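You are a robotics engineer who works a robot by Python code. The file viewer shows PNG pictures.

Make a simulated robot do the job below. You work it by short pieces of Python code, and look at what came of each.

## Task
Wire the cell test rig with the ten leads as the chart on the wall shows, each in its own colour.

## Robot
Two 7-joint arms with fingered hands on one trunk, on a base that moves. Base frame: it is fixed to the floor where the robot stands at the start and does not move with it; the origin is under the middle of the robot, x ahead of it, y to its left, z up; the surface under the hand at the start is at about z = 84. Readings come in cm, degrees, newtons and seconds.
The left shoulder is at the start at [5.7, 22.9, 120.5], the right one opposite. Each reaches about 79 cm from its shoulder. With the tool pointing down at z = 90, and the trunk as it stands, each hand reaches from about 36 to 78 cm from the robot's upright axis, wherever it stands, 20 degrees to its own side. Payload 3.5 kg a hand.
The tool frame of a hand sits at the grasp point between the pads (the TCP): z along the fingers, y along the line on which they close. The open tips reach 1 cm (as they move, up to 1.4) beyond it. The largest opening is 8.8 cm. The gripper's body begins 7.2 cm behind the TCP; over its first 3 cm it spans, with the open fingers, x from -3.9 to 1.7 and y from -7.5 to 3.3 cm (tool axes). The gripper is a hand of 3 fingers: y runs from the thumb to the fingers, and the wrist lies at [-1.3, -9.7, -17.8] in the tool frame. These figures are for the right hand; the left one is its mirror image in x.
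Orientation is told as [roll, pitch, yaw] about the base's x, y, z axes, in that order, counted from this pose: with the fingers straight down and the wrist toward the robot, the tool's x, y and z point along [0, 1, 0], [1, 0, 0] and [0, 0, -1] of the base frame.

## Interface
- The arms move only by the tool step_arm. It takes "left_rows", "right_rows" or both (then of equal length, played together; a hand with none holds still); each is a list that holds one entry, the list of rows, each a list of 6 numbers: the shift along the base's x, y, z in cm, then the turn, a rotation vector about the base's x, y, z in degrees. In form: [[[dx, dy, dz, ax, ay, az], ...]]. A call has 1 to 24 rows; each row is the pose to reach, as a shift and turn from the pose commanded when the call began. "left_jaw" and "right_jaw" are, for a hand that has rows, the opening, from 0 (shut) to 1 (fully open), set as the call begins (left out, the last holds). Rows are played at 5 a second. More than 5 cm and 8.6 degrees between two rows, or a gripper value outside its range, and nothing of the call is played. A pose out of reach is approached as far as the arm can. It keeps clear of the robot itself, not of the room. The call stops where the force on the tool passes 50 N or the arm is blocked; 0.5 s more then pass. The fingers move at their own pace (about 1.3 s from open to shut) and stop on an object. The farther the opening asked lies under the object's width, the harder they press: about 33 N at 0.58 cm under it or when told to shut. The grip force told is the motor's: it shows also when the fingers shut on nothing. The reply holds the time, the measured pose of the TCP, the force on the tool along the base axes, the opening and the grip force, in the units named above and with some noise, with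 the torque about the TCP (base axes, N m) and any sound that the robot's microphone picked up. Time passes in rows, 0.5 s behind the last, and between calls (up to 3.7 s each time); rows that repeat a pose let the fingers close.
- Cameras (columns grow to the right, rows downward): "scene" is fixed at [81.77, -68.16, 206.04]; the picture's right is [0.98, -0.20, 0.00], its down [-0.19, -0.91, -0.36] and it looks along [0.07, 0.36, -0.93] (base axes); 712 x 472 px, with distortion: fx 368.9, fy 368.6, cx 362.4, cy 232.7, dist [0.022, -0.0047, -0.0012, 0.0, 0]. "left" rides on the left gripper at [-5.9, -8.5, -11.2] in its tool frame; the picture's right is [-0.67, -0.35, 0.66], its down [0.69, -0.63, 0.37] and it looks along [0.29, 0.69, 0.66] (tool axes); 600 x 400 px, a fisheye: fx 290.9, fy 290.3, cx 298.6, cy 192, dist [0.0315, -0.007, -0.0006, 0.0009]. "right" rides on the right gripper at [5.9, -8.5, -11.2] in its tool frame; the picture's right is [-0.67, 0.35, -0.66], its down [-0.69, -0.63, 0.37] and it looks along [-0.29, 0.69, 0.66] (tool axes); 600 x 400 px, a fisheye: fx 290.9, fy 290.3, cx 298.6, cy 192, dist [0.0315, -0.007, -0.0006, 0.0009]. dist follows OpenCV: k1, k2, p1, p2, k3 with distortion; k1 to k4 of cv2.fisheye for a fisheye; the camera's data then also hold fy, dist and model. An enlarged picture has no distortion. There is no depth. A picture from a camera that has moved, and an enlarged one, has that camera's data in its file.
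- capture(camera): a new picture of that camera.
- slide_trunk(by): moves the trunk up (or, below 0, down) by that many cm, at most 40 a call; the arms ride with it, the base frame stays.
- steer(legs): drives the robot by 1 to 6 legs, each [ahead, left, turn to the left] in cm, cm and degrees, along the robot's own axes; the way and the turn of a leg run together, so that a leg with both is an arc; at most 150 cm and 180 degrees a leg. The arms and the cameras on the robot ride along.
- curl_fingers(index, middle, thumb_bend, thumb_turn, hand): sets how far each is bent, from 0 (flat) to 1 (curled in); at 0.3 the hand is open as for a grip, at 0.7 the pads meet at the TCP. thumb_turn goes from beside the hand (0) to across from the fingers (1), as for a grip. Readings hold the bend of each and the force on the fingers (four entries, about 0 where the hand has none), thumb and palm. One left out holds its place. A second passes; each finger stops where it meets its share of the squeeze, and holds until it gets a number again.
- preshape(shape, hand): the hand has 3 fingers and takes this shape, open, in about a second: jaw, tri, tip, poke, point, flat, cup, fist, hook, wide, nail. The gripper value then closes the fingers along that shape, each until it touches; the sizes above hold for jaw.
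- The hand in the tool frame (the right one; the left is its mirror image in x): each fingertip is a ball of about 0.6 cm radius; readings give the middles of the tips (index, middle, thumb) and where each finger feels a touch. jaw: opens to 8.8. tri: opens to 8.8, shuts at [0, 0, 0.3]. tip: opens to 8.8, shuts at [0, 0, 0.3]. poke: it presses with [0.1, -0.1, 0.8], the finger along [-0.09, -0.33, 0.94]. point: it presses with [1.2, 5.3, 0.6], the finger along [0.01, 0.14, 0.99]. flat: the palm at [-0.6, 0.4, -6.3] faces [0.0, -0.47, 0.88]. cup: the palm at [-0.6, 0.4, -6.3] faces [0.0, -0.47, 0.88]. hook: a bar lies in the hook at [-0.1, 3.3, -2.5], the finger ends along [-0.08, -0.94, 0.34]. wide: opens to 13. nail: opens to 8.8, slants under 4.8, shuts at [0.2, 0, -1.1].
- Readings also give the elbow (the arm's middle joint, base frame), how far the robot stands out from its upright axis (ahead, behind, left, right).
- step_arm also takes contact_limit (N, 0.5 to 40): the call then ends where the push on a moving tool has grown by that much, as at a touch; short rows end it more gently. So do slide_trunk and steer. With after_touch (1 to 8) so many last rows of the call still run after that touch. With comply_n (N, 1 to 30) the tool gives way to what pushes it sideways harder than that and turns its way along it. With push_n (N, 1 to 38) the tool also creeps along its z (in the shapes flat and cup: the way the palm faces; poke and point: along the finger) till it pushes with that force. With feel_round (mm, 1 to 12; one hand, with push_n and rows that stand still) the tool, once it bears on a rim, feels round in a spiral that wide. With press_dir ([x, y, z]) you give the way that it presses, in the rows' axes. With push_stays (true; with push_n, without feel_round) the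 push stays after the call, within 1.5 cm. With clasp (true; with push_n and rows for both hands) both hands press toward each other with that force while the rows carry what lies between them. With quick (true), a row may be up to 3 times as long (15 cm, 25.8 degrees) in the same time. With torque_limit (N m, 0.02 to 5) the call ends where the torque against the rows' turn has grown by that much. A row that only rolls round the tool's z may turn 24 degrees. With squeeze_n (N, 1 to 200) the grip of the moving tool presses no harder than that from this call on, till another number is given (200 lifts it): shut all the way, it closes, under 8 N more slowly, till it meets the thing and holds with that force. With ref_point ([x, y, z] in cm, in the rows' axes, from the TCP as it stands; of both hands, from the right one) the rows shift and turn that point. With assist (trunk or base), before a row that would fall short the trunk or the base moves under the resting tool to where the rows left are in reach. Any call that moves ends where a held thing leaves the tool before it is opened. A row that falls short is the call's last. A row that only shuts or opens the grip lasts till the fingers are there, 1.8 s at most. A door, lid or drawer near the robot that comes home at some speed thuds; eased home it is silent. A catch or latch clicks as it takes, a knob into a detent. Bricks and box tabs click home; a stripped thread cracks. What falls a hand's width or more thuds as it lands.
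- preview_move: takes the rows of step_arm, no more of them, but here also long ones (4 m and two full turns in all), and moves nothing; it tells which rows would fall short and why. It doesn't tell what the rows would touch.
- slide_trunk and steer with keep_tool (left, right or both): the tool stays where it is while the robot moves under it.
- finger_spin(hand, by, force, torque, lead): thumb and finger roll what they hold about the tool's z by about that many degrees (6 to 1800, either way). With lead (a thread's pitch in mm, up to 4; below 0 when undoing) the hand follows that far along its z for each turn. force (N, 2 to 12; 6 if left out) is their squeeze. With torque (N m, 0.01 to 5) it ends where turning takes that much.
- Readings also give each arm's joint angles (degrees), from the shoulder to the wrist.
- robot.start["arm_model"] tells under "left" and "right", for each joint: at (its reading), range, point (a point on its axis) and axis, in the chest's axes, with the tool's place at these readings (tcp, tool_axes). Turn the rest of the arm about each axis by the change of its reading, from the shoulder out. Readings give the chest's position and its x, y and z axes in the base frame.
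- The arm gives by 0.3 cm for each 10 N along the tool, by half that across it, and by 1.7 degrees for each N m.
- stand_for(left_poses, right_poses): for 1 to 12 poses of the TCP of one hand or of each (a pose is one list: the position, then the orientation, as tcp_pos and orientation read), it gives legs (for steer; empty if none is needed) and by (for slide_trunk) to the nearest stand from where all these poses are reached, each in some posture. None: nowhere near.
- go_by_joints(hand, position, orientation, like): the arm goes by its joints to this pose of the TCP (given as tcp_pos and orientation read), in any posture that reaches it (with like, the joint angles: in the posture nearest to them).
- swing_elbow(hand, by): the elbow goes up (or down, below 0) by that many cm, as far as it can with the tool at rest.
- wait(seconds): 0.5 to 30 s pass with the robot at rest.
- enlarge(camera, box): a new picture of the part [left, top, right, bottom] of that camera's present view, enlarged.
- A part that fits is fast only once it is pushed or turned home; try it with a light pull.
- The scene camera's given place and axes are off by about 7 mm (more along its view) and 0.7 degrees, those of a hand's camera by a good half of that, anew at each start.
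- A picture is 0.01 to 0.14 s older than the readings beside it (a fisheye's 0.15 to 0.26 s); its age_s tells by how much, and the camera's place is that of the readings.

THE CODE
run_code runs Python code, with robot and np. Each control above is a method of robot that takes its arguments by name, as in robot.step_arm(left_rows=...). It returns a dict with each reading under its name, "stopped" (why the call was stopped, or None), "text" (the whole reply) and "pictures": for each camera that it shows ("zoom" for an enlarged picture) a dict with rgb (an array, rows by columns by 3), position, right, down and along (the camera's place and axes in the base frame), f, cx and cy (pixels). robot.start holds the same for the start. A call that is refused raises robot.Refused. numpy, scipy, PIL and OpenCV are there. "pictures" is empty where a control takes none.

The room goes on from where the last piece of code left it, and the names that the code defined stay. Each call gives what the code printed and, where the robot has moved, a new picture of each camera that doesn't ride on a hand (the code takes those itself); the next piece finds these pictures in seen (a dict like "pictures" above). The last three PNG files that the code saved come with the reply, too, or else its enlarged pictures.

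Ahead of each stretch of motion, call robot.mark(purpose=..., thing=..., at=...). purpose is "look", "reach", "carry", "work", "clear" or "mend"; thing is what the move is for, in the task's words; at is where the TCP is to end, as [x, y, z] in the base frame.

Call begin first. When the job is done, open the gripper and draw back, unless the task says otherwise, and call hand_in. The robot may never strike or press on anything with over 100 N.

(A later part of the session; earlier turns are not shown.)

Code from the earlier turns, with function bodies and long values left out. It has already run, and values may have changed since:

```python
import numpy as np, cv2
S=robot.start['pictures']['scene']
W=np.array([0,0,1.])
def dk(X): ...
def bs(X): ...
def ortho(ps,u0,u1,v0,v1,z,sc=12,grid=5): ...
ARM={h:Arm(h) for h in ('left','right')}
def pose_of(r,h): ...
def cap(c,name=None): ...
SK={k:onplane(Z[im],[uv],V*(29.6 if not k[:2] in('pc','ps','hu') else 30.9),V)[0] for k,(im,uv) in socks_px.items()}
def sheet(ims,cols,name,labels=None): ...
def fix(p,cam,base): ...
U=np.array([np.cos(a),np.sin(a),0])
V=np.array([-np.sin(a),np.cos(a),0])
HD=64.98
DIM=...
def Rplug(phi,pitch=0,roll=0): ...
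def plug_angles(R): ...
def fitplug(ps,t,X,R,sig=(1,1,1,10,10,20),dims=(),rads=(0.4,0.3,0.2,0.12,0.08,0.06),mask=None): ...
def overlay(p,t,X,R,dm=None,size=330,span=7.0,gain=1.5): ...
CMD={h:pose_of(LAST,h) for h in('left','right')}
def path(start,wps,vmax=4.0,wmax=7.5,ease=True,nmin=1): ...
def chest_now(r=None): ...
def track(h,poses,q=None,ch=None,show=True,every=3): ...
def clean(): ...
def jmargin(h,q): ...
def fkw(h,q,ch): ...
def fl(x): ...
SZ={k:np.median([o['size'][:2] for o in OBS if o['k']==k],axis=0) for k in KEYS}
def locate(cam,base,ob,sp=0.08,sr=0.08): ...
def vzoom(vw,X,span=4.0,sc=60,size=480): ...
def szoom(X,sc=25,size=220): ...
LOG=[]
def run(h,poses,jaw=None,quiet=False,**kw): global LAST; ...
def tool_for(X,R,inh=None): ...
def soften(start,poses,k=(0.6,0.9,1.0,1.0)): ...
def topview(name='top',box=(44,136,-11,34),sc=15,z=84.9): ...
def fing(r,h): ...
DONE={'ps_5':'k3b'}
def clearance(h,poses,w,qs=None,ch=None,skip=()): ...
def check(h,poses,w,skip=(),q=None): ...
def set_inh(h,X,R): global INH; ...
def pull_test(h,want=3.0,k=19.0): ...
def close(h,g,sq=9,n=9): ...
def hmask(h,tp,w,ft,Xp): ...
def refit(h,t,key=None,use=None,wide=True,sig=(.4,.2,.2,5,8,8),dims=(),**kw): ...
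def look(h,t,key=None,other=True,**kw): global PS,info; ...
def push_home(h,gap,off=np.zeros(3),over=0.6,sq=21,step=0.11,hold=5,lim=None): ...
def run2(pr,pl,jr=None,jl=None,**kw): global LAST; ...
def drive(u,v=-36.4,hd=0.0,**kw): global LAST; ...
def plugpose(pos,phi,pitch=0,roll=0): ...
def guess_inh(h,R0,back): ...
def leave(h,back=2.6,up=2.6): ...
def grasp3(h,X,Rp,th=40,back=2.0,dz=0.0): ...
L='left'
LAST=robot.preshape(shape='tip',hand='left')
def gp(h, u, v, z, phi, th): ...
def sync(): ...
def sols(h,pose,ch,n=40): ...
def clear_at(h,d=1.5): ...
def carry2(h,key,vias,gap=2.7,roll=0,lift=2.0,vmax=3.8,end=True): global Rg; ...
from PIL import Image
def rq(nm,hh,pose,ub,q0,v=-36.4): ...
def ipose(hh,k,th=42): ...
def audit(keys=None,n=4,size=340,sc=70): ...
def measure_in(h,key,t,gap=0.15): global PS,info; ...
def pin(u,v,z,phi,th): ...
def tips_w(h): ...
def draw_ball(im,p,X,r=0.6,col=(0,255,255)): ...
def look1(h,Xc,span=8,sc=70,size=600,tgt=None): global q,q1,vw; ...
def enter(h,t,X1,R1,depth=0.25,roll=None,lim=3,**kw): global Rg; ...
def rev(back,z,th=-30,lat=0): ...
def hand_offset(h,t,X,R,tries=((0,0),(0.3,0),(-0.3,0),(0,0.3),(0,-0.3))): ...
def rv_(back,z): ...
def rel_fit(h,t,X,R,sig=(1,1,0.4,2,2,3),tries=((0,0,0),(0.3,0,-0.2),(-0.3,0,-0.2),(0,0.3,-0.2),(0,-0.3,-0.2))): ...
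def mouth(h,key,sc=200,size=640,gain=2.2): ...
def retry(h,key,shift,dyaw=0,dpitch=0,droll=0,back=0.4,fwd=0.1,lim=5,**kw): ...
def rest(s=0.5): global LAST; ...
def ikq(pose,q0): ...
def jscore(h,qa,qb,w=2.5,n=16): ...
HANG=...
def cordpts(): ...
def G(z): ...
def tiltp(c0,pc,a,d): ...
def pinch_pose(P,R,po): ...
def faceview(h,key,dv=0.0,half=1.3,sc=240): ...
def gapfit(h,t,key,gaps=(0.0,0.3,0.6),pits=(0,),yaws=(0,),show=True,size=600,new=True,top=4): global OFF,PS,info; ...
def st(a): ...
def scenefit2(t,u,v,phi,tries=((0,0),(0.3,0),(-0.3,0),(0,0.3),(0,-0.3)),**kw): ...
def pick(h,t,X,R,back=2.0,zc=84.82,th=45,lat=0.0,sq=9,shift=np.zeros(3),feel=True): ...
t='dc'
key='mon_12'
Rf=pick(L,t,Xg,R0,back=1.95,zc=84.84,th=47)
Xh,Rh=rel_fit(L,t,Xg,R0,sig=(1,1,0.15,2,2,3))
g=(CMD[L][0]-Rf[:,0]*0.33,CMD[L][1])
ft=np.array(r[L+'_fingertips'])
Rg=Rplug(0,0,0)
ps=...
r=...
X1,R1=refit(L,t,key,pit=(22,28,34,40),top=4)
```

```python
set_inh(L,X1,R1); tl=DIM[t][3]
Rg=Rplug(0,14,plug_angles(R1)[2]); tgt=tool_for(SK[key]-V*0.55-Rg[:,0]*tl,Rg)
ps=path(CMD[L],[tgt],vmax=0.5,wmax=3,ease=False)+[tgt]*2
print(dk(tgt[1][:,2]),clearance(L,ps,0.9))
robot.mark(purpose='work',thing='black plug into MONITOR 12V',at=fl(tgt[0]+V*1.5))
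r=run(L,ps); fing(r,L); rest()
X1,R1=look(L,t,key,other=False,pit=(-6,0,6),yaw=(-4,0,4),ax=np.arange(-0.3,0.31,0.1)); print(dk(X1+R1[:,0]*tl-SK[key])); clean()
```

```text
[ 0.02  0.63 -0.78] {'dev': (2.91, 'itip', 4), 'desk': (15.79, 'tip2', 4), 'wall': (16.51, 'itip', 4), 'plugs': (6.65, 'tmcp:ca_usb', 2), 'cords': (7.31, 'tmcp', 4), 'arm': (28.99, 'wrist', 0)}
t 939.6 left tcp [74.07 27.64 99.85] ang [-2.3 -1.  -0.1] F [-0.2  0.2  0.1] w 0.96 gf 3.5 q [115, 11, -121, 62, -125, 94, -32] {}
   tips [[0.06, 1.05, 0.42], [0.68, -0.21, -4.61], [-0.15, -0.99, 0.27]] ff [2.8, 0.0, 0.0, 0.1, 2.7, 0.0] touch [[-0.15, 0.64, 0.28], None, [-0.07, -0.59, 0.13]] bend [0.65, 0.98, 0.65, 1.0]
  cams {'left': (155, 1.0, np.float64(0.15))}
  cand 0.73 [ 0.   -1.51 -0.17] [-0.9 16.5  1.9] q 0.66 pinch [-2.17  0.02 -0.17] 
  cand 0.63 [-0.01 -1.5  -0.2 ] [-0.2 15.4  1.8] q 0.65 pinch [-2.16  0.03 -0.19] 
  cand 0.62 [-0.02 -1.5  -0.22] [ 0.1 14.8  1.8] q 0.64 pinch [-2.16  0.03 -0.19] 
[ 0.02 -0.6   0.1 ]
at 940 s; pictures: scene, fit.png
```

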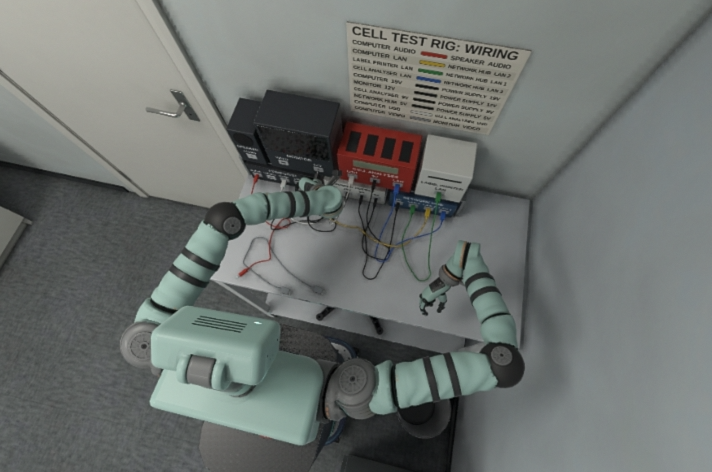

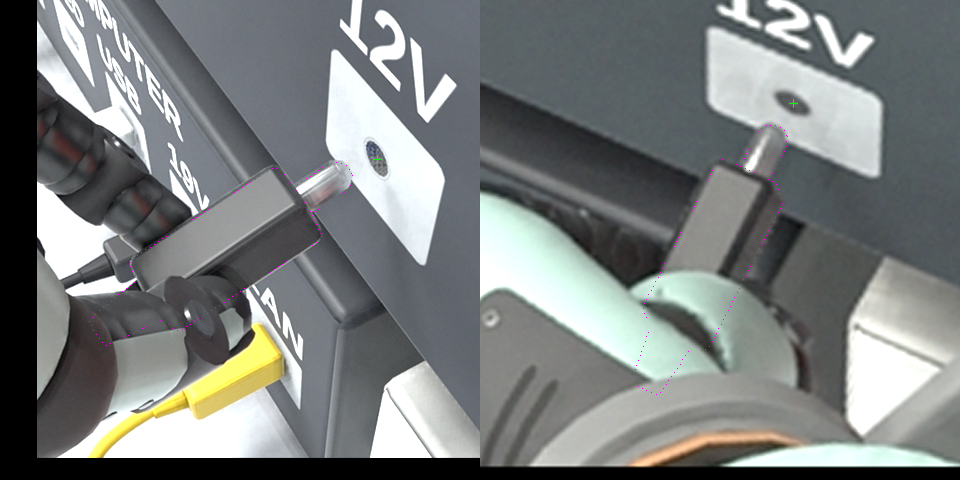

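```python
c0=CMD[L]; ps=[(c0[0]+V*x,c0[1]) for x in np.arange(0.2,0.96,0.1)]; ps+=[ps[-1]]*2
r=run(L,ps,contact_limit=2.2); fing(r,L); rest(); print(dk(LAST.get(L+'_mean force',[0,0,0])))
X_,R_=gapfit(L,t,key,gaps=(0.75,0.9),pits=(12,18,24),yaws=(0,)); a=Image.open('fit.png').copy(); faceview(L,key); a.save('a.png'); clean()
```

```text
t 942.4 left tcp [74.18 28.26 99.96] ang [-2.3 -0.9 -0. ] F [ 0.4 -0.6  0.1] w 1.01 gf 6.2 q [114, 10, -122, 59, -125, 94, -34] {}
  !! stopped/off stopped in row 9 (left hand): the force on the tool changed by as much as was asked; the commanded pose now lies on the row's line, as far along as the tool got 0.32 0.6
   tips [[-0.13, 0.83, 0.29], [0.71, -0.24, -4.78], [-0.06, -1.1, 0.12]] ff [5.4, 0.0, 0.1, 0.1, 5.2, 0.1] touch [[-0.07, 0.54, 0.36], None, [0.03, -0.55, 0.21]] bend [0.67, 1.0, 0.65, 1.0]
[-0.66 -0.47 -0.82]
   [ 0.04 -0.77 -0.25] [ 1.1 16.1  2.8] 0.62 at mouth [ 0.02  0.   -0.03]
   [ 0.02 -0.76 -0.26] [ 0.5 17.4  3.1] 0.62 at mouth [ 0.02  0.   -0.02]
   [ 0.02 -0.76 -0.26] [ 0.5 17.4  3.1] 0.61 at mouth [ 0.02 -0.   -0.02]
   [ 0.04 -0.89 -0.29] [ 0.9 15.9  2.7] 0.61 at mouth [ 0.02  0.   -0.04]
   off [-0.21  0.13  0.07] pinch in plug frame [[-1.97, 1.17, -0.27], [-2.25, -0.83, 0.09]]
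  view dir [-0.52  0.37 -0.77] mouth [0.67 0.67]
at 943 s; pictures: scene, fit.png, a.png
```

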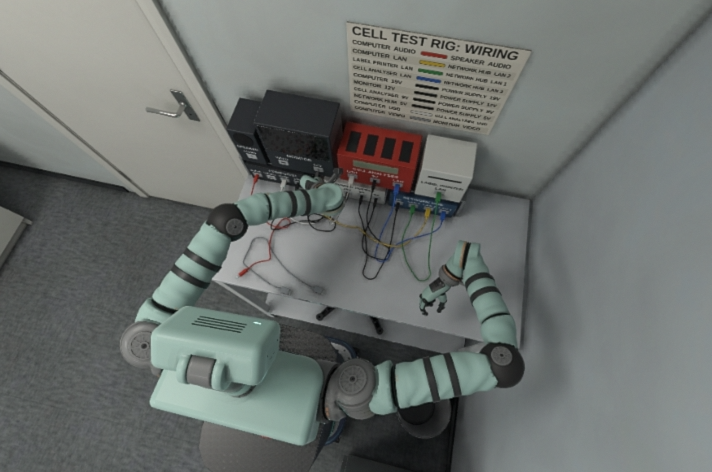

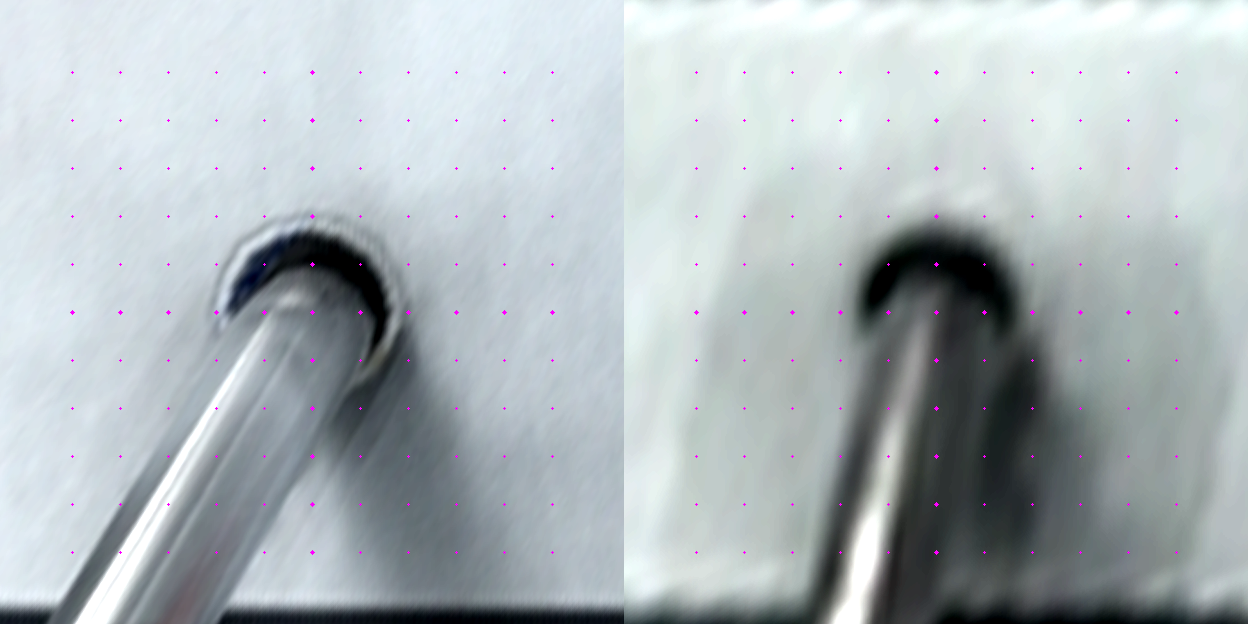

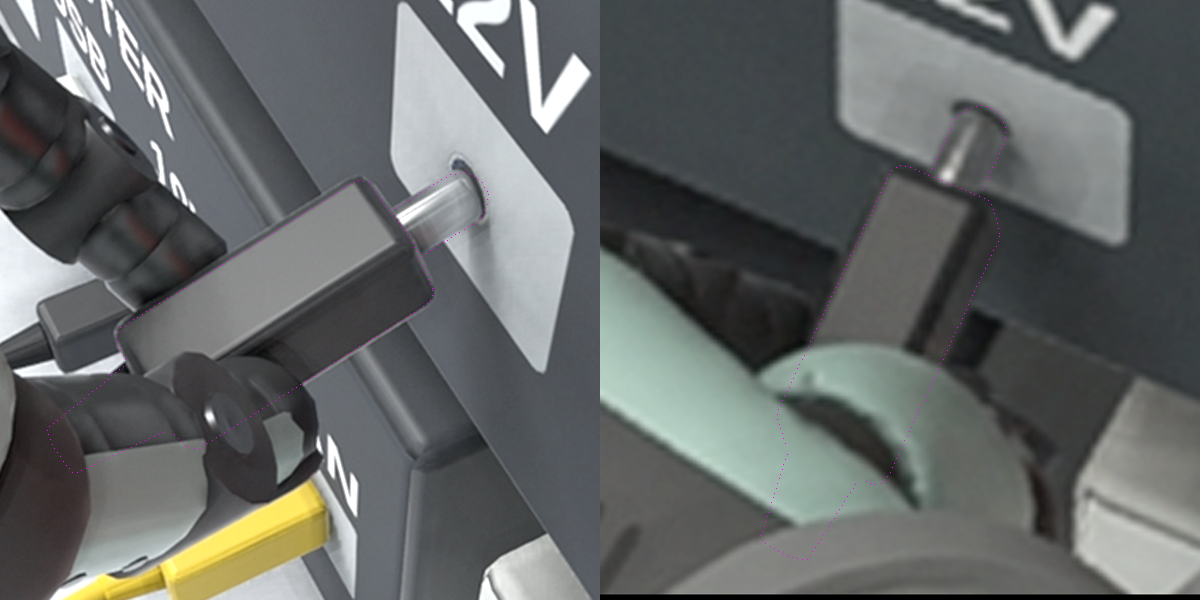

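```python
c0=CMD[L]; ft=np.array(LAST[L+'_fingertips']); pc=c0[0]+c0[1]@((ft[0]+ft[2])/2); rad=2.85; p0=np.radians(16.5)
ps=[tiltp(c0,pc,0,V*0.1)]
for f in (0.15,0.3,0.45,0.6,0.75,0.9,1,1,1):
    a=p0*(1-f); ps.append(tiltp(c0,pc,-3.5*f,W*rad*(np.sin(p0)-np.sin(a))-V*rad*(np.cos(a)-np.cos(p0))+V*(0.15+0.13*f)))
r=run(L,ps,jaw=0,squeeze_n=6); fing(r,L); print(dk(r.get(L+'_mean force',[0,0,0])))
X_,R_=gapfit(L,t,key,gaps=(0.6,0.8),pits=(-4,2,8),yaws=(0,)); clear_at(L,0.9); clean()
```

```text
t 945.0 left tcp [ 74.13  28.51 100.69] ang [-2.1 -4.2 -0.1] F [-0.2 -3.1 -1.2] w 0.68 gf 6.1 q [114, 10, -121, 56, -122, 95, -40] {}
   tips [[0.0, 0.92, 0.37], [0.7, -0.21, -4.9], [0.0, -1.03, 0.21]] ff [5.4, 0.1, 0.1, 0.0, 5.1, 0.0] touch [[-0.13, 0.59, 0.33], None, [-0.08, -0.55, 0.25]] bend [0.65, 1.0, 0.66, 1.0]
[-0.17 -2.94 -0.42]
   [ 0.   -0.73 -0.02] [-0.3  3.8 -3.8] 0.85 at mouth [ 0.01 -0.    0.03]
   [-0.01 -0.72 -0.03] [-1.   5.  -3.4] 0.82 at mouth [ 0.01 -0.    0.03]
   [ 0.   -0.73 -0.02] [-0.2  3.6 -3.9] 0.82 at mouth [0.01 0.   0.03]
   [-0.01 -0.72 -0.03] [-1.   5.  -3.4] 0.79 at mouth [ 0.01 -0.    0.03]
   off [-0.1  -0.02  0.07] pinch in plug frame [[-1.99, 1.03, -0.09], [-2.14, -0.92, -0.08]]
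  clear [('itip', np.float64(1.24)), ('ttip', np.float64(1.33)), ('idip', np.float64(1.63)), ('tip2', np.float64(1.86))] (6.68, 'tmeta:ca_usb', 0)
at 945 s; pictures: scene, fit.png
```

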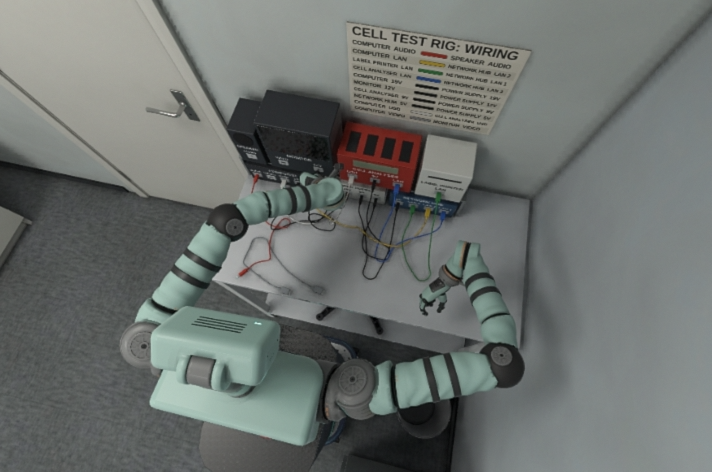

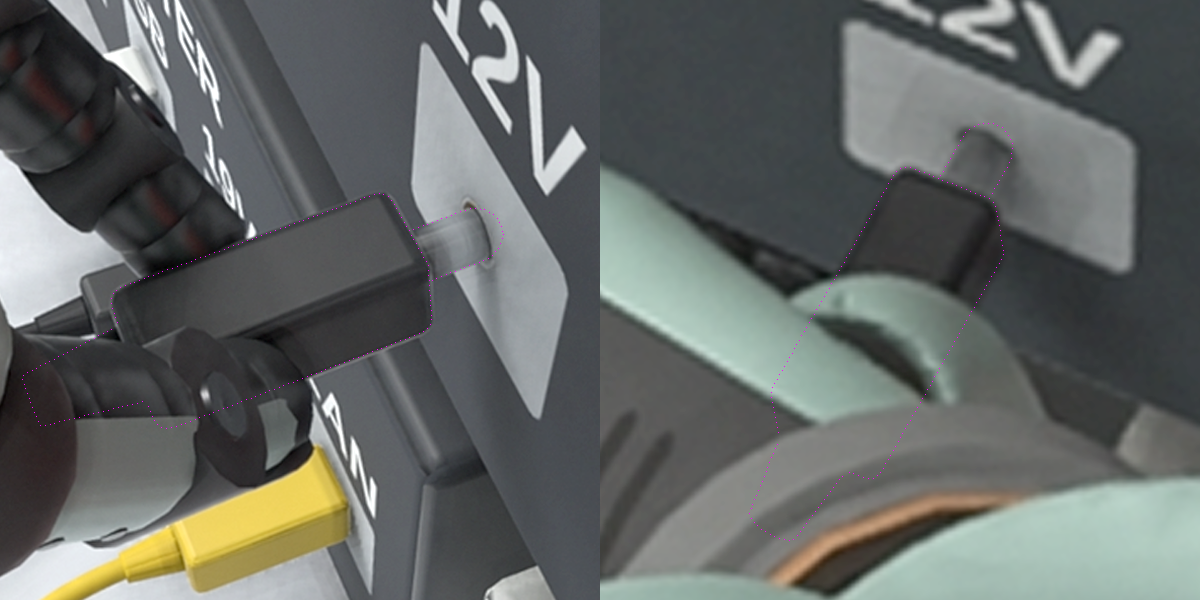

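```python
r=push_home(L,0.73,off=W*0.13,over=0.5,sq=21); print(r.get('heard'))
X_,R_=gapfit(L,t,key,gaps=(0.0,0.25,0.5),pits=(0,),yaws=(0,))
```

```text
t 949.0 left tcp [ 74.26  29.34 100.88] ang [-2.4 -4.8 -0.2] F [ -0.9 -11.6  -0.6] w 0.5 gf 21.1 q [113, 9, -121, 50, -121, 95, -44] {'heard': 'snap'}
   tips [[0.0, 0.92, 0.37], [0.7, -0.21, -4.9], [-0.04, -0.85, 0.12]] ff [21.6, 0.1, 0.1, 0.0, 20.4, 0.0] touch [[-0.09, 0.7, 0.41], None, [-0.02, -0.5, 0.28]] bend [0.65, 1.0, 0.66, 1.0]
   mean [ -1.4  -11.33   0.54]
snap
   [-0.02 -0.02  0.04] [-3.1  0.  -3.7] 0.93 at mouth [-0.02  0.    0.04]
   [-0.02 -0.02  0.04] [-3.1  0.  -3.7] 0.93 at mouth [-0.02 -0.    0.04]
   [-0.05 -0.45  0.04] [-3.2  0.  -1.6] 0.44 at mouth [-0.03 -0.    0.04]
   off [-0.08  0.18  0.06] pinch in plug frame [[-1.69, 0.77, -0.13], [-1.78, -1.01, -0.01]]
at 949 s; pictures: scene, fit.png
```

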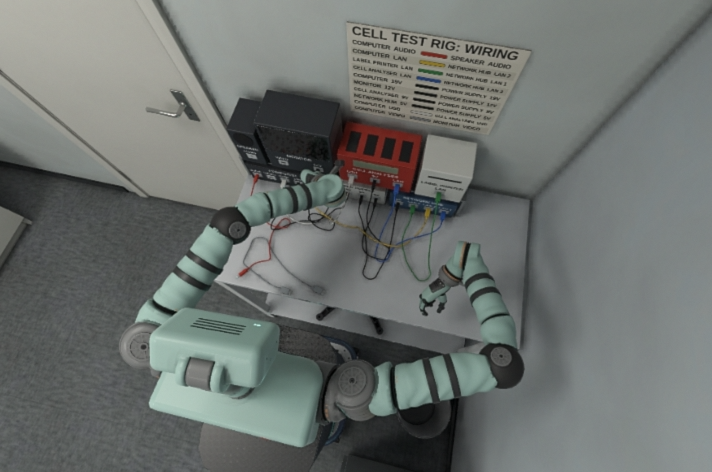

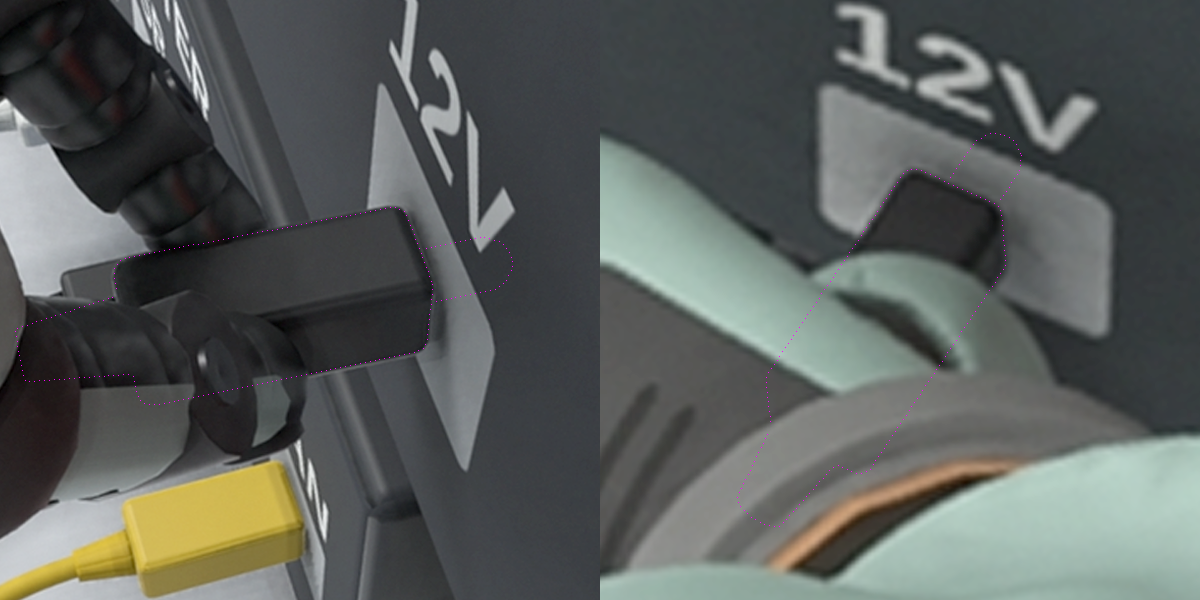

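```python
r=pull_test(L,want=2.5,k=18); X_,R_=gapfit(L,t,key,gaps=(0.0,0.2),pits=(0,),yaws=(0,),show=False)
DONE['mon_12']='K2b'
HANG['K2']=[(74.15,27.4,100.6),(74.3,24,98.3),(75,19,93),(76,14,88),(77,11,85.5)]
XG,RG=scenefit2('vid',83.1,-4.8,265,dims=(0,1,3,4)); a=Image.open('fit.png').copy()
XA,RA=scenefit2('vid',72.6,-7.2,265,dims=(0,1,3,4)); b=Image.open('fit.png').copy(); sheet([np.array(a),np.array(b)],2,'fit')
print(SZ['pc_video'],SZ['pc_usb'])
ch=chest_now()
for nm,X,R in(('gb',XG,RG),('ga',XA,RA)):
    g=grasp3(L,X,Rplug(plug_angles(R)[0]),th=44,back=2.0)
    for q_ in sols(L,g,ch,n=30): print(nm,q_.round(0),jmargin(L,q_).min().round(0),dk(fkw(L,q_,ch)[2])[[3,5]].round(0).tolist())
for k_ in('pc_video','mon_video','spk_audio'):
    for q_ in sols(L,ipose(L,k_),ch,n=30): print(k_,q_.round(0),jmargin(L,q_).min().round(0),dk(fkw(L,q_,ch)[2])[[3,5]].round(0).tolist())
print(ARM[L].rng); clean()
```

```text
t 950.2 left tcp [ 74.17  29.02 100.93] ang [-2.6 -4.5 -0.1] F [ 1.2  1.4 -0.2] w 0.43 gf 9.9 q [114, 10, -121, 54, -122, 94, -42] {}
   pull 0.77 [-0.38  0.06 -0.43]
   [ 0.01 -0.02  0.03] [-0.5 -0.6 -4.9] 0.77 at mouth [0.02 0.   0.03]
   [ 0.02 -0.02  0.03] [-0.4 -0.6 -4.9] 0.77 at mouth [0.02 0.   0.03]
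   off [-0.09  0.12  0.09] pinch in plug frame [[-1.94, 0.92, -0.03], [-1.94, -1.03, -0.0]]
  scene fit [83.16 -4.77 84.7 ] [-102.3   -0.     0. ] 0.56 [2.8  1.96 1.   1.11 1.37 0.45 1.   0.38 0.25]
  scene fit [72.35 -7.25 84.7 ] [-97.9  -0.    0.1] 0.78 [3.06 1.76 1.   1.17 1.37 0.45 1.   0.38 0.25]
[1.6  0.62] [1.4  0.63]
gb [  96.   28. -134.  126.   -5.  -69. -153.] 13.0 [[52.0, 0.0, 119.0], [66.0, -11.0, 97.0]]
gb [  83.   38. -120.  126.  143.   61.  -29.] 18.0 [[45.0, -2.0, 115.0], [66.0, -11.0, 97.0]]
gb [ 10.  27. -45. 126.  37. -62.  77.] 18.0 [[43.0, -27.0, 91.0], [66.0, -11.0, 97.0]]
gb [ 39.  44. -75. 127.  17. -52. 121.] 17.0 [[38.0, -14.0, 100.0], [66.0, -11.0, 97.0]]
ga [  86.   51. -139.  135.  -22.  -68. -161.] 8.0 [[39.0, -4.0, 118.0], [56.0, -15.0, 97.0]]
ga [  -9.   36.  -27.  135. -160.   56. -150.] 4.0 [[38.0, -37.0, 94.0], [56.0, -15.0, 97.0]]
ga [  65.   64. -115.  136.  133.   52.  -37.] 8.0 [[32.0, -11.0, 113.0], [56.0, -15.0, 97.0]]
ga [-10.  35. -26. 135.  50. -57.  59.] 9.0 [[38.0, -37.0, 93.0], [56.0, -15.0, 97.0]]
pc_video [  89.   34. -111.   71.   74.  -88. -153.] 19.0 [[49.0, -0.0, 118.0], [64.0, 17.0, 101.0]]
pc_video [  97.   30. -126.   70. -144.   79.  -15.] 20.0 [[52.0, 0.0, 120.0], [64.0, 17.0, 101.0]]
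pc_video [ 44.   1.  -2.  69. -13. -94. 146.] 24.0 [[57.0, -11.0, 96.0], [64.0, 17.0, 101.0]]
pc_video [ 47.  14. -22.  70. 124. 105. -83.] 37.0 [[52.0, -9.0, 98.0], [64.0, 17.0, 101.0]]
mon_video [  98.   34.  -97.   76.   88. -110. -153.] 19.0 [[50.0, -0.0, 123.0], [72.0, 17.0, 113.0]]
mon_video [ 112.   30. -121.   75. -137.   91.  -28.] 26.0 [[54.0, -1.0, 128.0], [72.0, 17.0, 113.0]]
mon_video [  60.   11.  -25.   75.  112.  132. -103.] 32.0 [[55.0, -4.0, 103.0], [72.0, 17.0, 113.0]]
mon_video [  57.   -5.   -3.   74.   -5. -117.  150.] 18.0 [[62.0, -7.0, 101.0], [72.0, 17.0, 113.0]]
spk_audio [ 110.   45. -123.   84. -142.   84.  -26.] 22.0 [[46.0, -2.0, 129.0], [61.0, 17.0, 113.0]]
spk_audio [  51.    6.    2.   83.    1. -113.  139.] 29.0 [[55.0, -8.0, 99.0], [61.0, 17.0, 113.0]]
spk_audio [ 103.   49. -111.   84.   82.  -92. -159.] 13.0 [[44.0, -2.0, 126.0], [61.0, 17.0, 113.0]]
spk_audio [  52.   19.  -13.   83.  118.  122. -108.] 42.0 [[50.0, -7.0, 101.0], [61.0, 17.0, 113.0]]
[[ -66.  170.]
 [ -23.  147.]
 [-147.  147.]
 [   2.  144.]
 [-164.  164.]
 [-164.  164.]
 [-172.  172.]]
at 950 s; pictures: scene, fit.png
```

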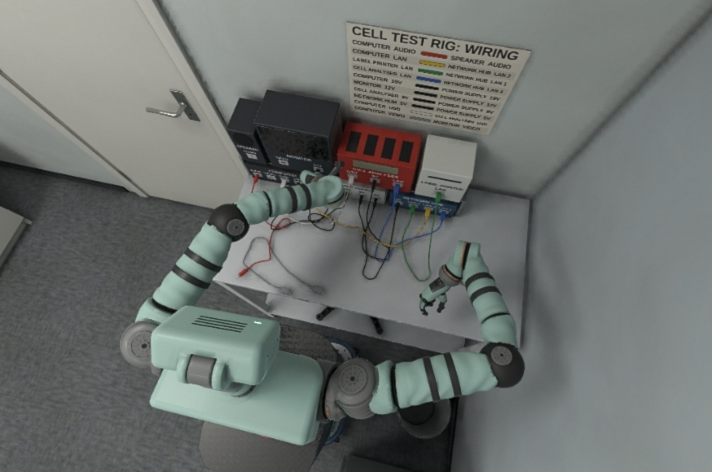

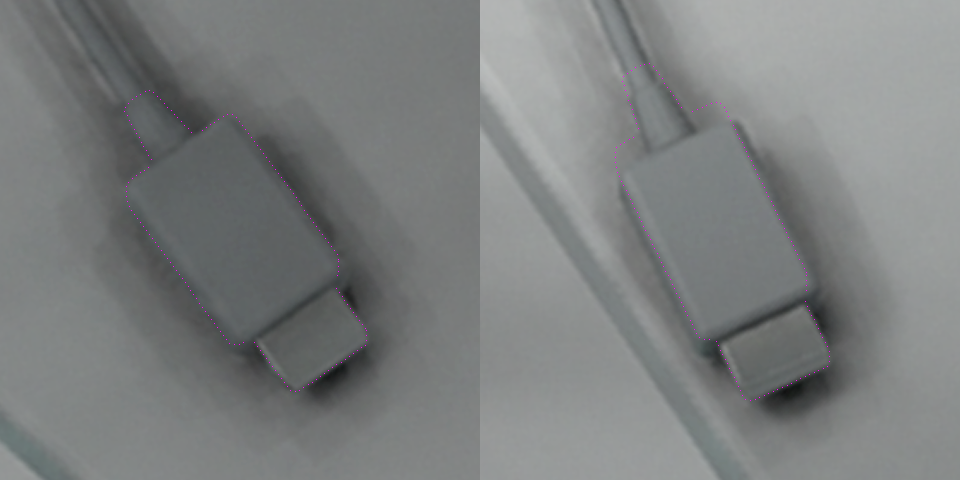

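```python
bb=sorted({tuple(np.round(dk(np.r_[l['robot x, y, heading'][:2],0])[:2],0)) for l in LOG if 'robot x, y, heading' in l}); print(bb)
DIM['vid']=[2.95,1.95,0.95,1.05,1.4,0.45,1.0,0.38,0.25]
XG,RG=scenefit2('vid',83.2,-4.8,258); XA,RA=scenefit2('vid',72.55,-7.25,262); XR,RR=scenefit2('aud',54.5,-5.4,145)
hR='right'
for ub in (43,45,47):
    rq('gb',hR,grasp3(hR,XG,Rplug(plug_angles(RG)[0]),th=44),ub,np.array([95,50,-110,80,-95,130,30.]))
    rq('ga',hR,grasp3(hR,XA,Rplug(plug_angles(RA)[0]),th=44),ub,np.array([95,50,-110,80,-95,130,30.]))
    rq('rb',hR,grasp3(hR,XR,Rplug(plug_angles(RR)[0]),th=45),ub,np.array([70,50,-85,80,-60,75,110.]))
    for k_ in('pc_video','mon_video','spk_audio'): rq(k_,hR,ipose(hR,k_,th=40),ub,np.array([105,20,-125,65,-135,88,-20.]))
clean()
```

```text
[(np.float64(63.0), np.float64(-36.0)), (np.float64(71.0), np.float64(-37.0)), (np.float64(77.0), np.float64(-37.0)), (np.float64(78.0), np.float64(-36.0)), (np.float64(80.0), np.float64(-36.0))]
  scene fit [83.22 -4.77 84.67] [-102.7    0.     0.8] 0.49 
  scene fit [72.46 -7.26 84.67] [-98.6   0.    1.8] 0.7 
  scene fit [54.52 -5.5  84.73] [144.5  -0.    3.2] 0.65 
gb right 43 [  81.   59. -110.   95. -117.  123.   33.] marg 37.0 [[85.0, -6.0, 116.0], [70.0, 8.0, 97.0]] {'dev': (18.5, 'wrist'), 'plugs': (14.15, 'wrist:mon_12')}
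ga right 43 [  82.   47. -107.  102. -111.  120.   50.] marg 40.0 [[80.0, -3.0, 115.0], [59.0, 5.0, 97.0]] {'dev': (21.95, 'wrist'), 'plugs': (18.46, 'wrist:pc_usb')}
rb right 43 [ 69.  69. -99. 109. -33.  33. 124.] marg 35.0 [[90.0, -11.0, 115.0], [72.0, 2.0, 97.0]] {'dev': (24.94, 'wrist'), 'plugs': (20.35, 'wrist:mon_12')}
pc_video right 43 [  98.   14. -121.   55. -137.   88.  -27.] marg 26.0 [[61.0, -0.0, 117.0], [45.0, 17.0, 101.0]] {'dev': (0.99, 'itip'), 'plugs': (0.96, 'tip2:pc_audio')}
mon_video right 43 [ 113.   35. -120.   77. -137.   91.  -32.] marg 27.0 [[69.0, -1.0, 128.0], [52.0, 17.0, 114.0]] {'dev': (1.02, 'itip'), 'plugs': (7.85, 'idip:mon_12')}
spk_audio right 43 [ 113.   17. -117.   60. -132.   98.  -37.] marg 30.0 [[60.0, -1.0, 125.0], [41.0, 17.0, 114.0]] {'dev': (0.99, 'itip'), 'plugs': (11.32, 'ttip:pc_audio')}
gb right 45 [  81.   57. -109.   95. -116.  123.   36.] marg 38.0 [[86.0, -6.0, 116.0], [70.0, 8.0, 97.0]] {'dev': (18.5, 'wrist'), 'plugs': (14.15, 'wrist:mon_12')}
ga right 45 [  83.   44. -107.  100. -109.  120.   52.] marg 40.0 [[80.0, -2.0, 114.0], [59.0, 5.0, 97.0]] {'dev': (21.95, 'wrist'), 'plugs': (18.46, 'wrist:pc_usb')}
rb right 45 [  72.   66. -102.  110.  -30.   29.  125.] marg 34.0 [[91.0, -10.0, 115.0], [72.0, 2.0, 97.0]] {'dev': (24.94, 'wrist'), 'plugs': (20.35, 'wrist:mon_12')}
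pc_video right 45 [  98.   10. -120.   51. -136.   89.  -28.] marg 27.0 [[62.0, -1.0, 117.0], [45.0, 17.0, 101.0]] {'dev': (0.99, 'itip'), 'plugs': (0.96, 'tip2:pc_audio')}
mon_video right 45 [ 113.   32. -119.   75. -136.   92.  -32.] marg 28.0 [[70.0, -1.0, 128.0], [52.0, 17.0, 114.0]] {'dev': (1.02, 'itip'), 'plugs': (7.85, 'idip:mon_12')}
spk_audio right 45 [ 112.   13. -116.   56. -132.   99.  -39.] marg 31.0 [[61.0, -1.0, 125.0], [41.0, 17.0, 114.0]] {'dev': (0.99, 'itip'), 'plugs': (11.32, 'ttip:pc_audio')}
gb right 47 [  81.   55. -109.   95. -114.  123.   38.] marg 38.0 [[87.0, -5.0, 116.0], [70.0, 8.0, 97.0]] {'dev': (18.5, 'wrist'), 'plugs': (14.15, 'wrist:mon_12')}
ga right 47 [  83.   40. -106.   99. -107.  120.   54.] marg 41.0 [[81.0, -2.0, 114.0], [59.0, 5.0, 97.0]] {'dev': (21.95, 'wrist'), 'plugs': (18.46, 'wrist:pc_usb')}
rb right 47 [  74.   63. -104.  110.  -26.   26.  126.] marg 34.0 [[91.0, -8.0, 115.0], [72.0, 2.0, 97.0]] {'dev': (24.94, 'wrist'), 'plugs': (20.35, 'wrist:mon_12')}
pc_video right 47 [  97.    7. -119.   46. -136.   91.  -31.] marg 28.0 [[62.0, -1.0, 116.0], [45.0, 17.0, 101.0]] {'dev': (0.99, 'itip'), 'plugs': (0.96, 'tip2:pc_audio')}
mon_video right 47 [ 113.   29. -119.   73. -135.   94.  -33.] marg 28.0 [[70.0, -1.0, 127.0], [52.0, 17.0, 114.0]] {'dev': (1.02, 'itip'), 'plugs': (7.85, 'idip:mon_12')}
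spk_audio right 47 [ 112.    9. -116.   50. -132.  100.  -42.] marg 31.0 [[61.0, -2.0, 124.0], [41.0, 17.0, 114.0]] {'dev': (0.99, 'itip'), 'plugs': (11.32, 'ttip:pc_audio')}
at 950 s; pictures: fit.png
```

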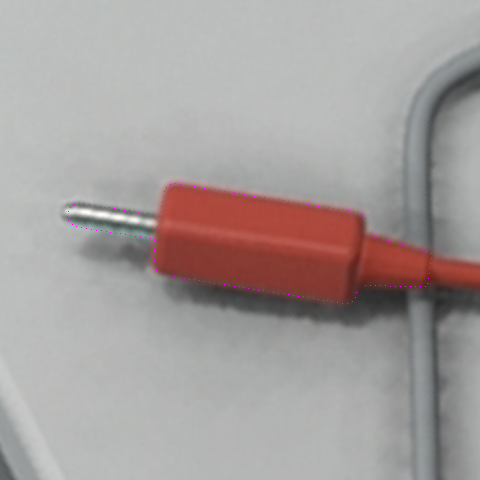

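```python
print(dk(np.zeros(3)),HD,[ (k,LAST[k]) for k in LAST if 'stand' in k or 'out' in k])
p=fix(cap('scene'),'scene',S) if False else None
T=[fix(robot.enlarge(camera='scene',box=b)['pictures']['zoom'],'scene',S) for b in ([0,130,240,290],[0,290,270,470],[150,230,400,397],[150,305,400,472])]
ortho(T,-60,120,-95,45,0,sc=6,grid=10).save('floor.png'); Image.fromarray(T[2]['rgb']).save('z.png'); clean()
```

```text
[0. 0. 0.] 64.98 [("left joints allow a turn about the tool's z of", [80.0, -40.0]), ('stands out', [66.5, 25.1, 30.6, 58.4])]
at 950 s; pictures: floor.png, z.png
```

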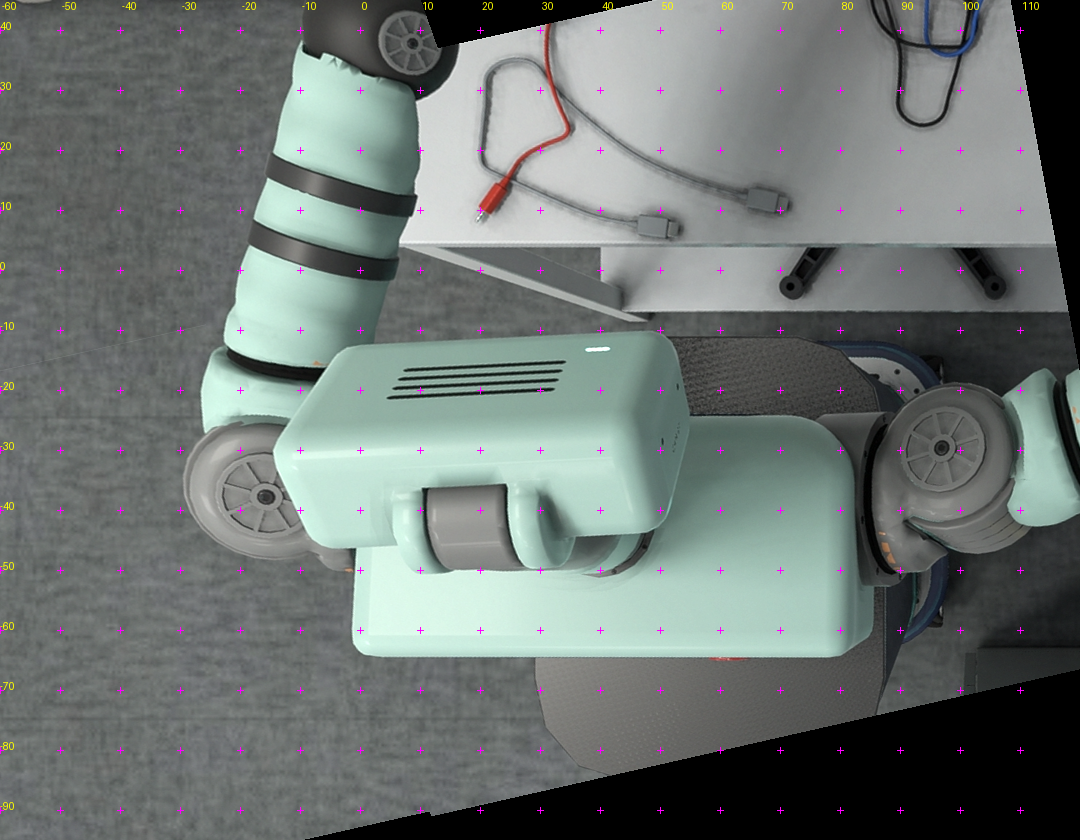

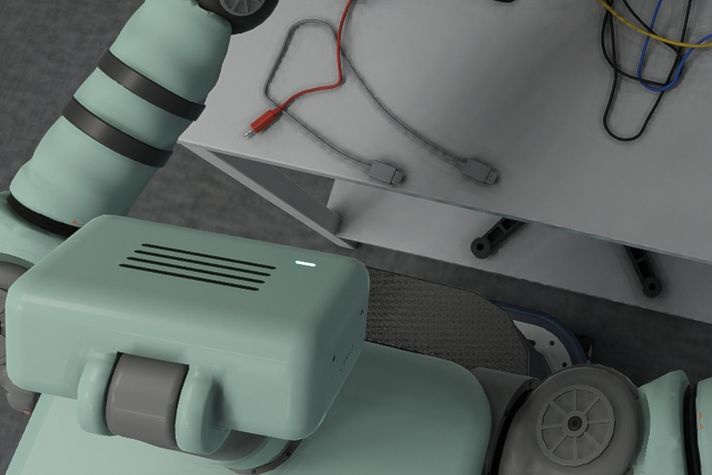

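```python
h='right'; t='vid'; key='pc_video'
lv=leave(L); pl=lv+path(lv[-1],[gp(L,68,14,108,12,35),gp(L,46,-8,106,55,25)],vmax=3.8)
pr=path(CMD[h],[gp(h,114,-4.5,95,257,43)],vmax=2,wmax=5)
pr=[CMD[h]]*(len(pl)-len(pr))+pr
ok1=check(L,pl,2.3,skip=('mon_12',)); ok2=check(h,pr,2.8); tr=track(L,pl,every=6)
sw=[(pr[-1][0]-U*x,pr[-1][1]) for x in np.arange(0,34,3)]; print(clearance(h,sw,2.8))
if ok1 and ok2 and len(pl)<=24:
    robot.mark(purpose='clear',thing='black plug in MONITOR 12V',at=fl(pl[-1][0]))
    r=run2(pr,pl,jr=2.85,jl=2.4,squeeze_n=8)
clean()
```

```text
check 18 rows {'dev': (1.65, 'itip', 0), 'desk': (16.71, 'tip2', 1), 'wall': (15.25, 'itip', 0), 'plugs': (6.5, 'tmcp:ca_usb', 0), 'cords': (1.38, 'ttip', 2), 'arm': (29.53, 'wrist', 4)} | ik ok True [ 128.   75. -122.  141. -113.  126.    4.] | every row is in reach
  check 18 rows {'dev': (17.18, 'wrist', 11), 'desk': (10.89, 'tip2', 17), 'wall': (14.29, 'elbow', 5), 'plugs': (14.68, 'wrist:lp_lan', 12), 'cords': (12.65, 'wrist', 17), 'arm': (12.99, 'wrist', 17)} | ik ok True [  96.   64. -114.  106. -109.  127.   35.] | every row is in reach
0 True [ 113.    9. -120.   53. -122.   95.  -42.] elb [ 65.  -2. 126.] wr [ 83.  17. 115.]
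6 True [ 127.   21. -118.   82. -121.  105.  -30.] elb [ 61.  -4. 135.] wr [ 82.  10. 121.]
12 True [ 133.   44. -117.  120. -110.  119.   -4.] elb [ 50.  -7. 140.] wr [ 73.  -1. 123.]
17 True [ 128.   75. -122.  141. -113.  126.    4.] elb [ 35. -13. 136.] wr [ 59.  -5. 122.]
{'dev': (18.66, 'wrist', 0), 'desk': (10.89, 'tip2', 11), 'wall': (32.26, 'wrist', 0), 'plugs': (14.7, 'wrist:mon_12', 10), 'cords': (12.36, 'wrist', 3), 'arm': (1.03, 'wrist', 8)}
t 955.1 right tcp [113.95  -4.49  95.4 ] ang [-102.6    3.     0.6] F [-0.3  0.9  0.2] w 2.87 gf 0.0 q [90, 66, -106, 108, -117, 135, 32] {}
t 955.1 left tcp [ 45.86  -7.91 106.36] ang [ 54.5 -14.9  -0. ] F [-0.6  0.2  0. ] w 2.34 gf 0.0 q [135, 74, -128, 140, -110, 121, 5] {}
at 955 s; pictures: scene
```

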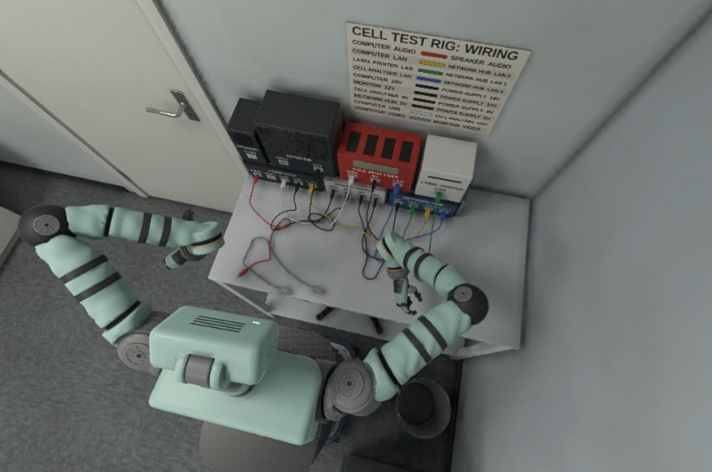

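```python
p=fix(robot.enlarge(camera='scene',box=[0,130,200,263])['pictures']['zoom'],'scene',S); Image.fromarray(p['rgb']).save('z.png')
o=np.array(p['position']); print(dk(o))
for px in ((60,300),(20,400),(110,260)):
    d=p['along']+p['right']*(px[0]-p['cx'])/p['f']+p['down']*(px[1]-p['cy'])/p['f']; print(px,[dk(o+d*(z-o[2])/d[2]).round(0).tolist() for z in(0,75,105,136)])
pl_=cap(L); Image.fromarray(pl_['rgb']).save('hc.png'); clean()
```

```text
[103.09 -27.73 206.57]
(60, 300) [[-124.0, 17.0, 0.0], [-42.0, 1.0, 75.0], [-9.0, -6.0, 105.0], [25.0, -12.0, 136.0]]
(20, 400) [[-121.0, -1.0, 0.0], [-40.0, -11.0, 75.0], [-7.0, -14.0, 105.0], [27.0, -19.0, 136.0]]
(110, 260) [[-120.0, 26.0, 0.0], [-39.0, 6.0, 75.0], [-7.0, -1.0, 105.0], [27.0, -9.0, 136.0]]
at 955 s; pictures: z.png, hc.png
```

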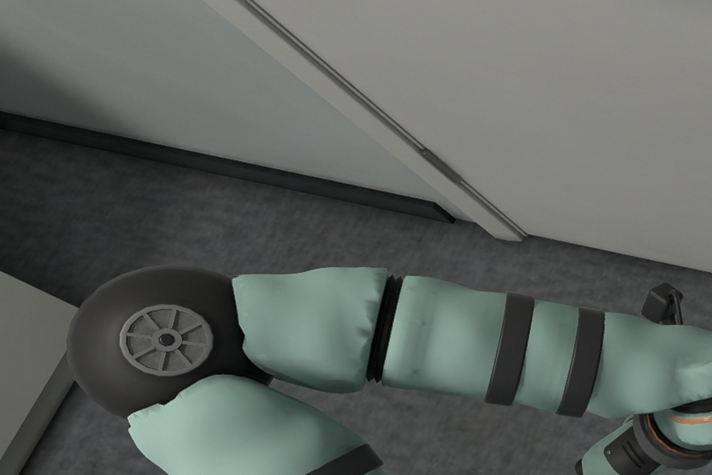

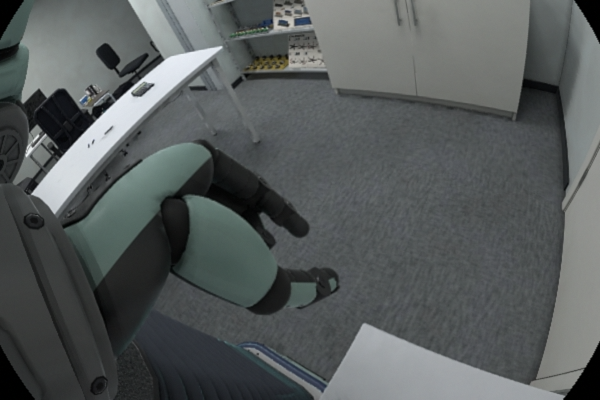

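```python
g=grasp3(h,XG,Rplug(plug_angles(RG)[0]),th=44,back=2.0)
robot.mark(purpose='reach',thing='grey lead, first plug',at=fl(g[0]))
drive(46.5,-36.7); sync(); ch=chest_now(); print(dk(CMD[h][0]))
ap=(g[0]-RG[:,0]*0.5+W*2.6,g[1])
ps=soften(CMD[h],path(CMD[h],[ap],vmax=2.2))
if check(h,ps,2.8):
    run(h,ps,jaw=2.85); rest()
    Xh,Rh=rel_fit(h,t,XG,RG,sig=(1,1,0.15,2,2,3)); look1(h,XG-RG[:,0]*1.5,span=8,sc=70)
```

```text
base [ 46.07 -36.84   0.02] None None None {'left': np.float64(0.62), 'right': np.float64(0.25)}
[81.6  -5.1  95.35]
  check 8 rows {'dev': (18.39, 'wrist', 7), 'desk': (3.15, 'tip2', 7), 'wall': (31.99, 'wrist', 7), 'plugs': (13.84, 'wrist:mon_12', 7), 'cords': (8.34, 'wrist', 6), 'arm': (39.05, 'wrist', 0)} | ik ok True [  86.   54. -114.   95. -109.  120.   37.] | every row is in reach
t 959.4 right tcp [80.53 -4.19 87.46] ang [-102.5    3.8   -0.1] F [ 0.2 -0.2  0.2] w 2.87 gf 0.0 q [80, 57, -105, 97, -118, 128, 35] {}
  plug [83.24 -4.5  84.78] [-101.3   -1.     0.5] q 0.39 tips in plug frame [[-2.59, -2.2, 2.45], [-2.58, 1.87, 2.41]]
at 960 s; pictures: scene, off.png, fit.png
```

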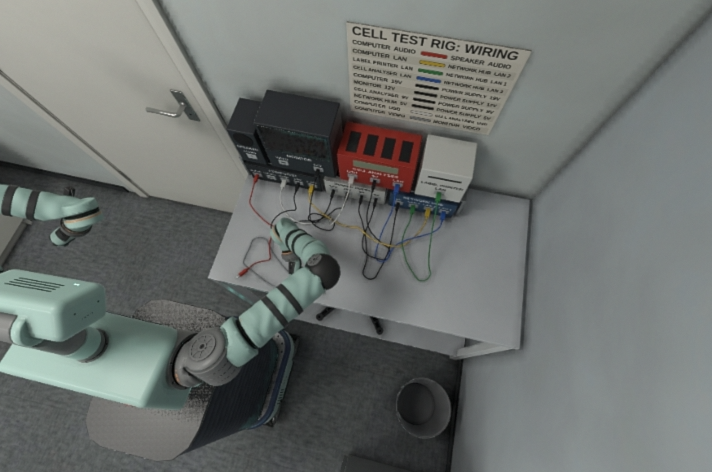

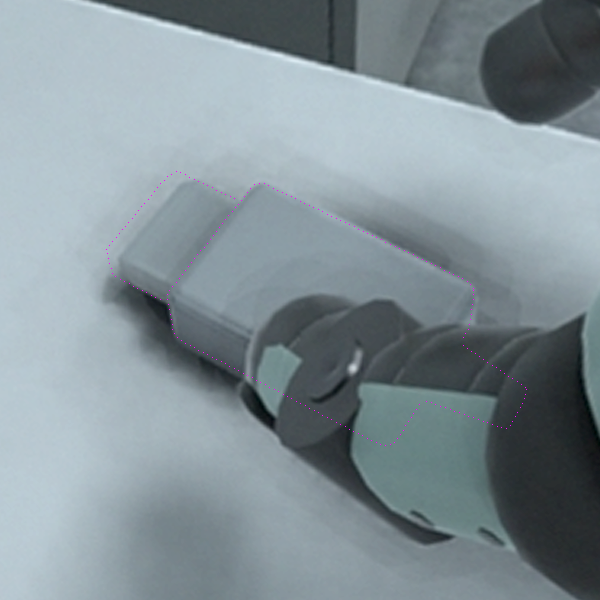

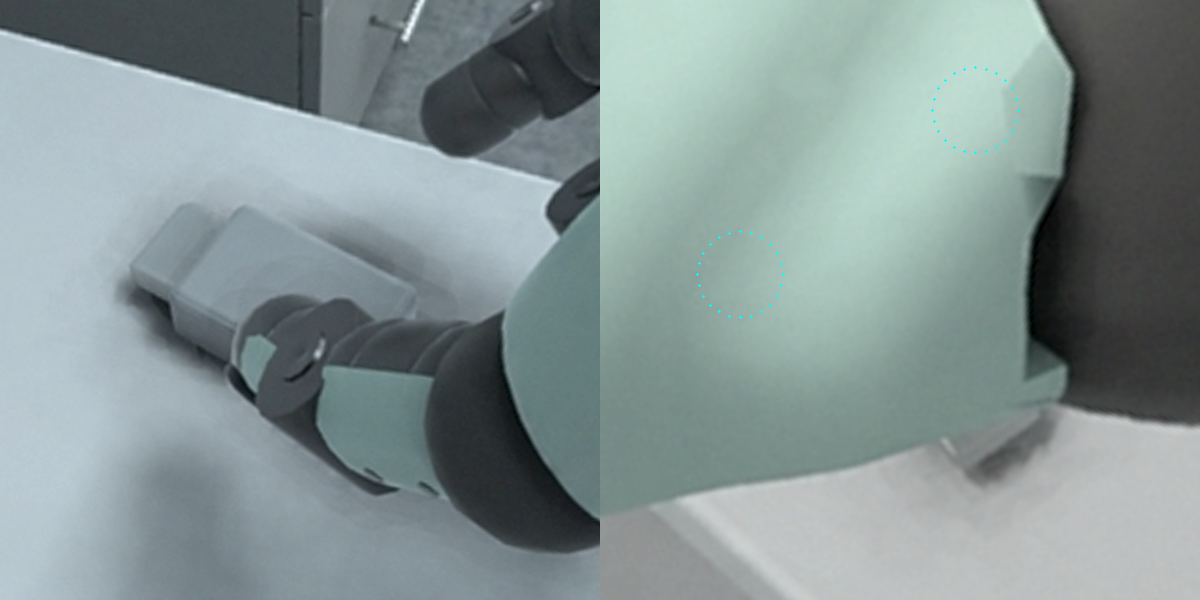

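```python
vw=locate(h,cap(h),[]); tp=pose_of(LAST,h); ft=np.array(LAST[h+'_fingertips']); mk=hmask(h,tp,LAST[h+'_gripper_width'],ft,Xh-W*3)
qh=vzoom(vw,Xh-Rh[:,0]*1.0,span=6,sc=100,size=700); a=qh['rgb'].astype(float); lo,hi=np.percentile(a,[8,97]); qs=dict(qh); qs['rgb']=np.clip((a-lo)/(hi-lo)*255,0,255).astype(np.uint8)
DIM['vid']=[2.95,1.95,0.95,0.88,1.4,0.48,1.0,0.38,0.25]
X_,R_,dm,qq=fitplug([qs],t,Xh,Rh,sig=(1,1,0.1,2,1,1),mask=mk,dims=(0,1,2,3,4,5),rads=(0.2,0.12,0.08,0.06,0.05)); print(dk(X_),plug_angles(R_).round(1),dm,qq)
sheet([qs['rgb'],overlay(qs,t,X_,R_,dm,size=700,span=6,gain=1.0)],2,'fit'); clean()
```

```text
[83.21 -4.47 84.78] [-101.6   -0.9    0.6] [2.94 1.96 1.06 0.92 1.4  0.34 1.   0.38 0.25] 0.8790322580645161
at 960 s; pictures: fit.png
```

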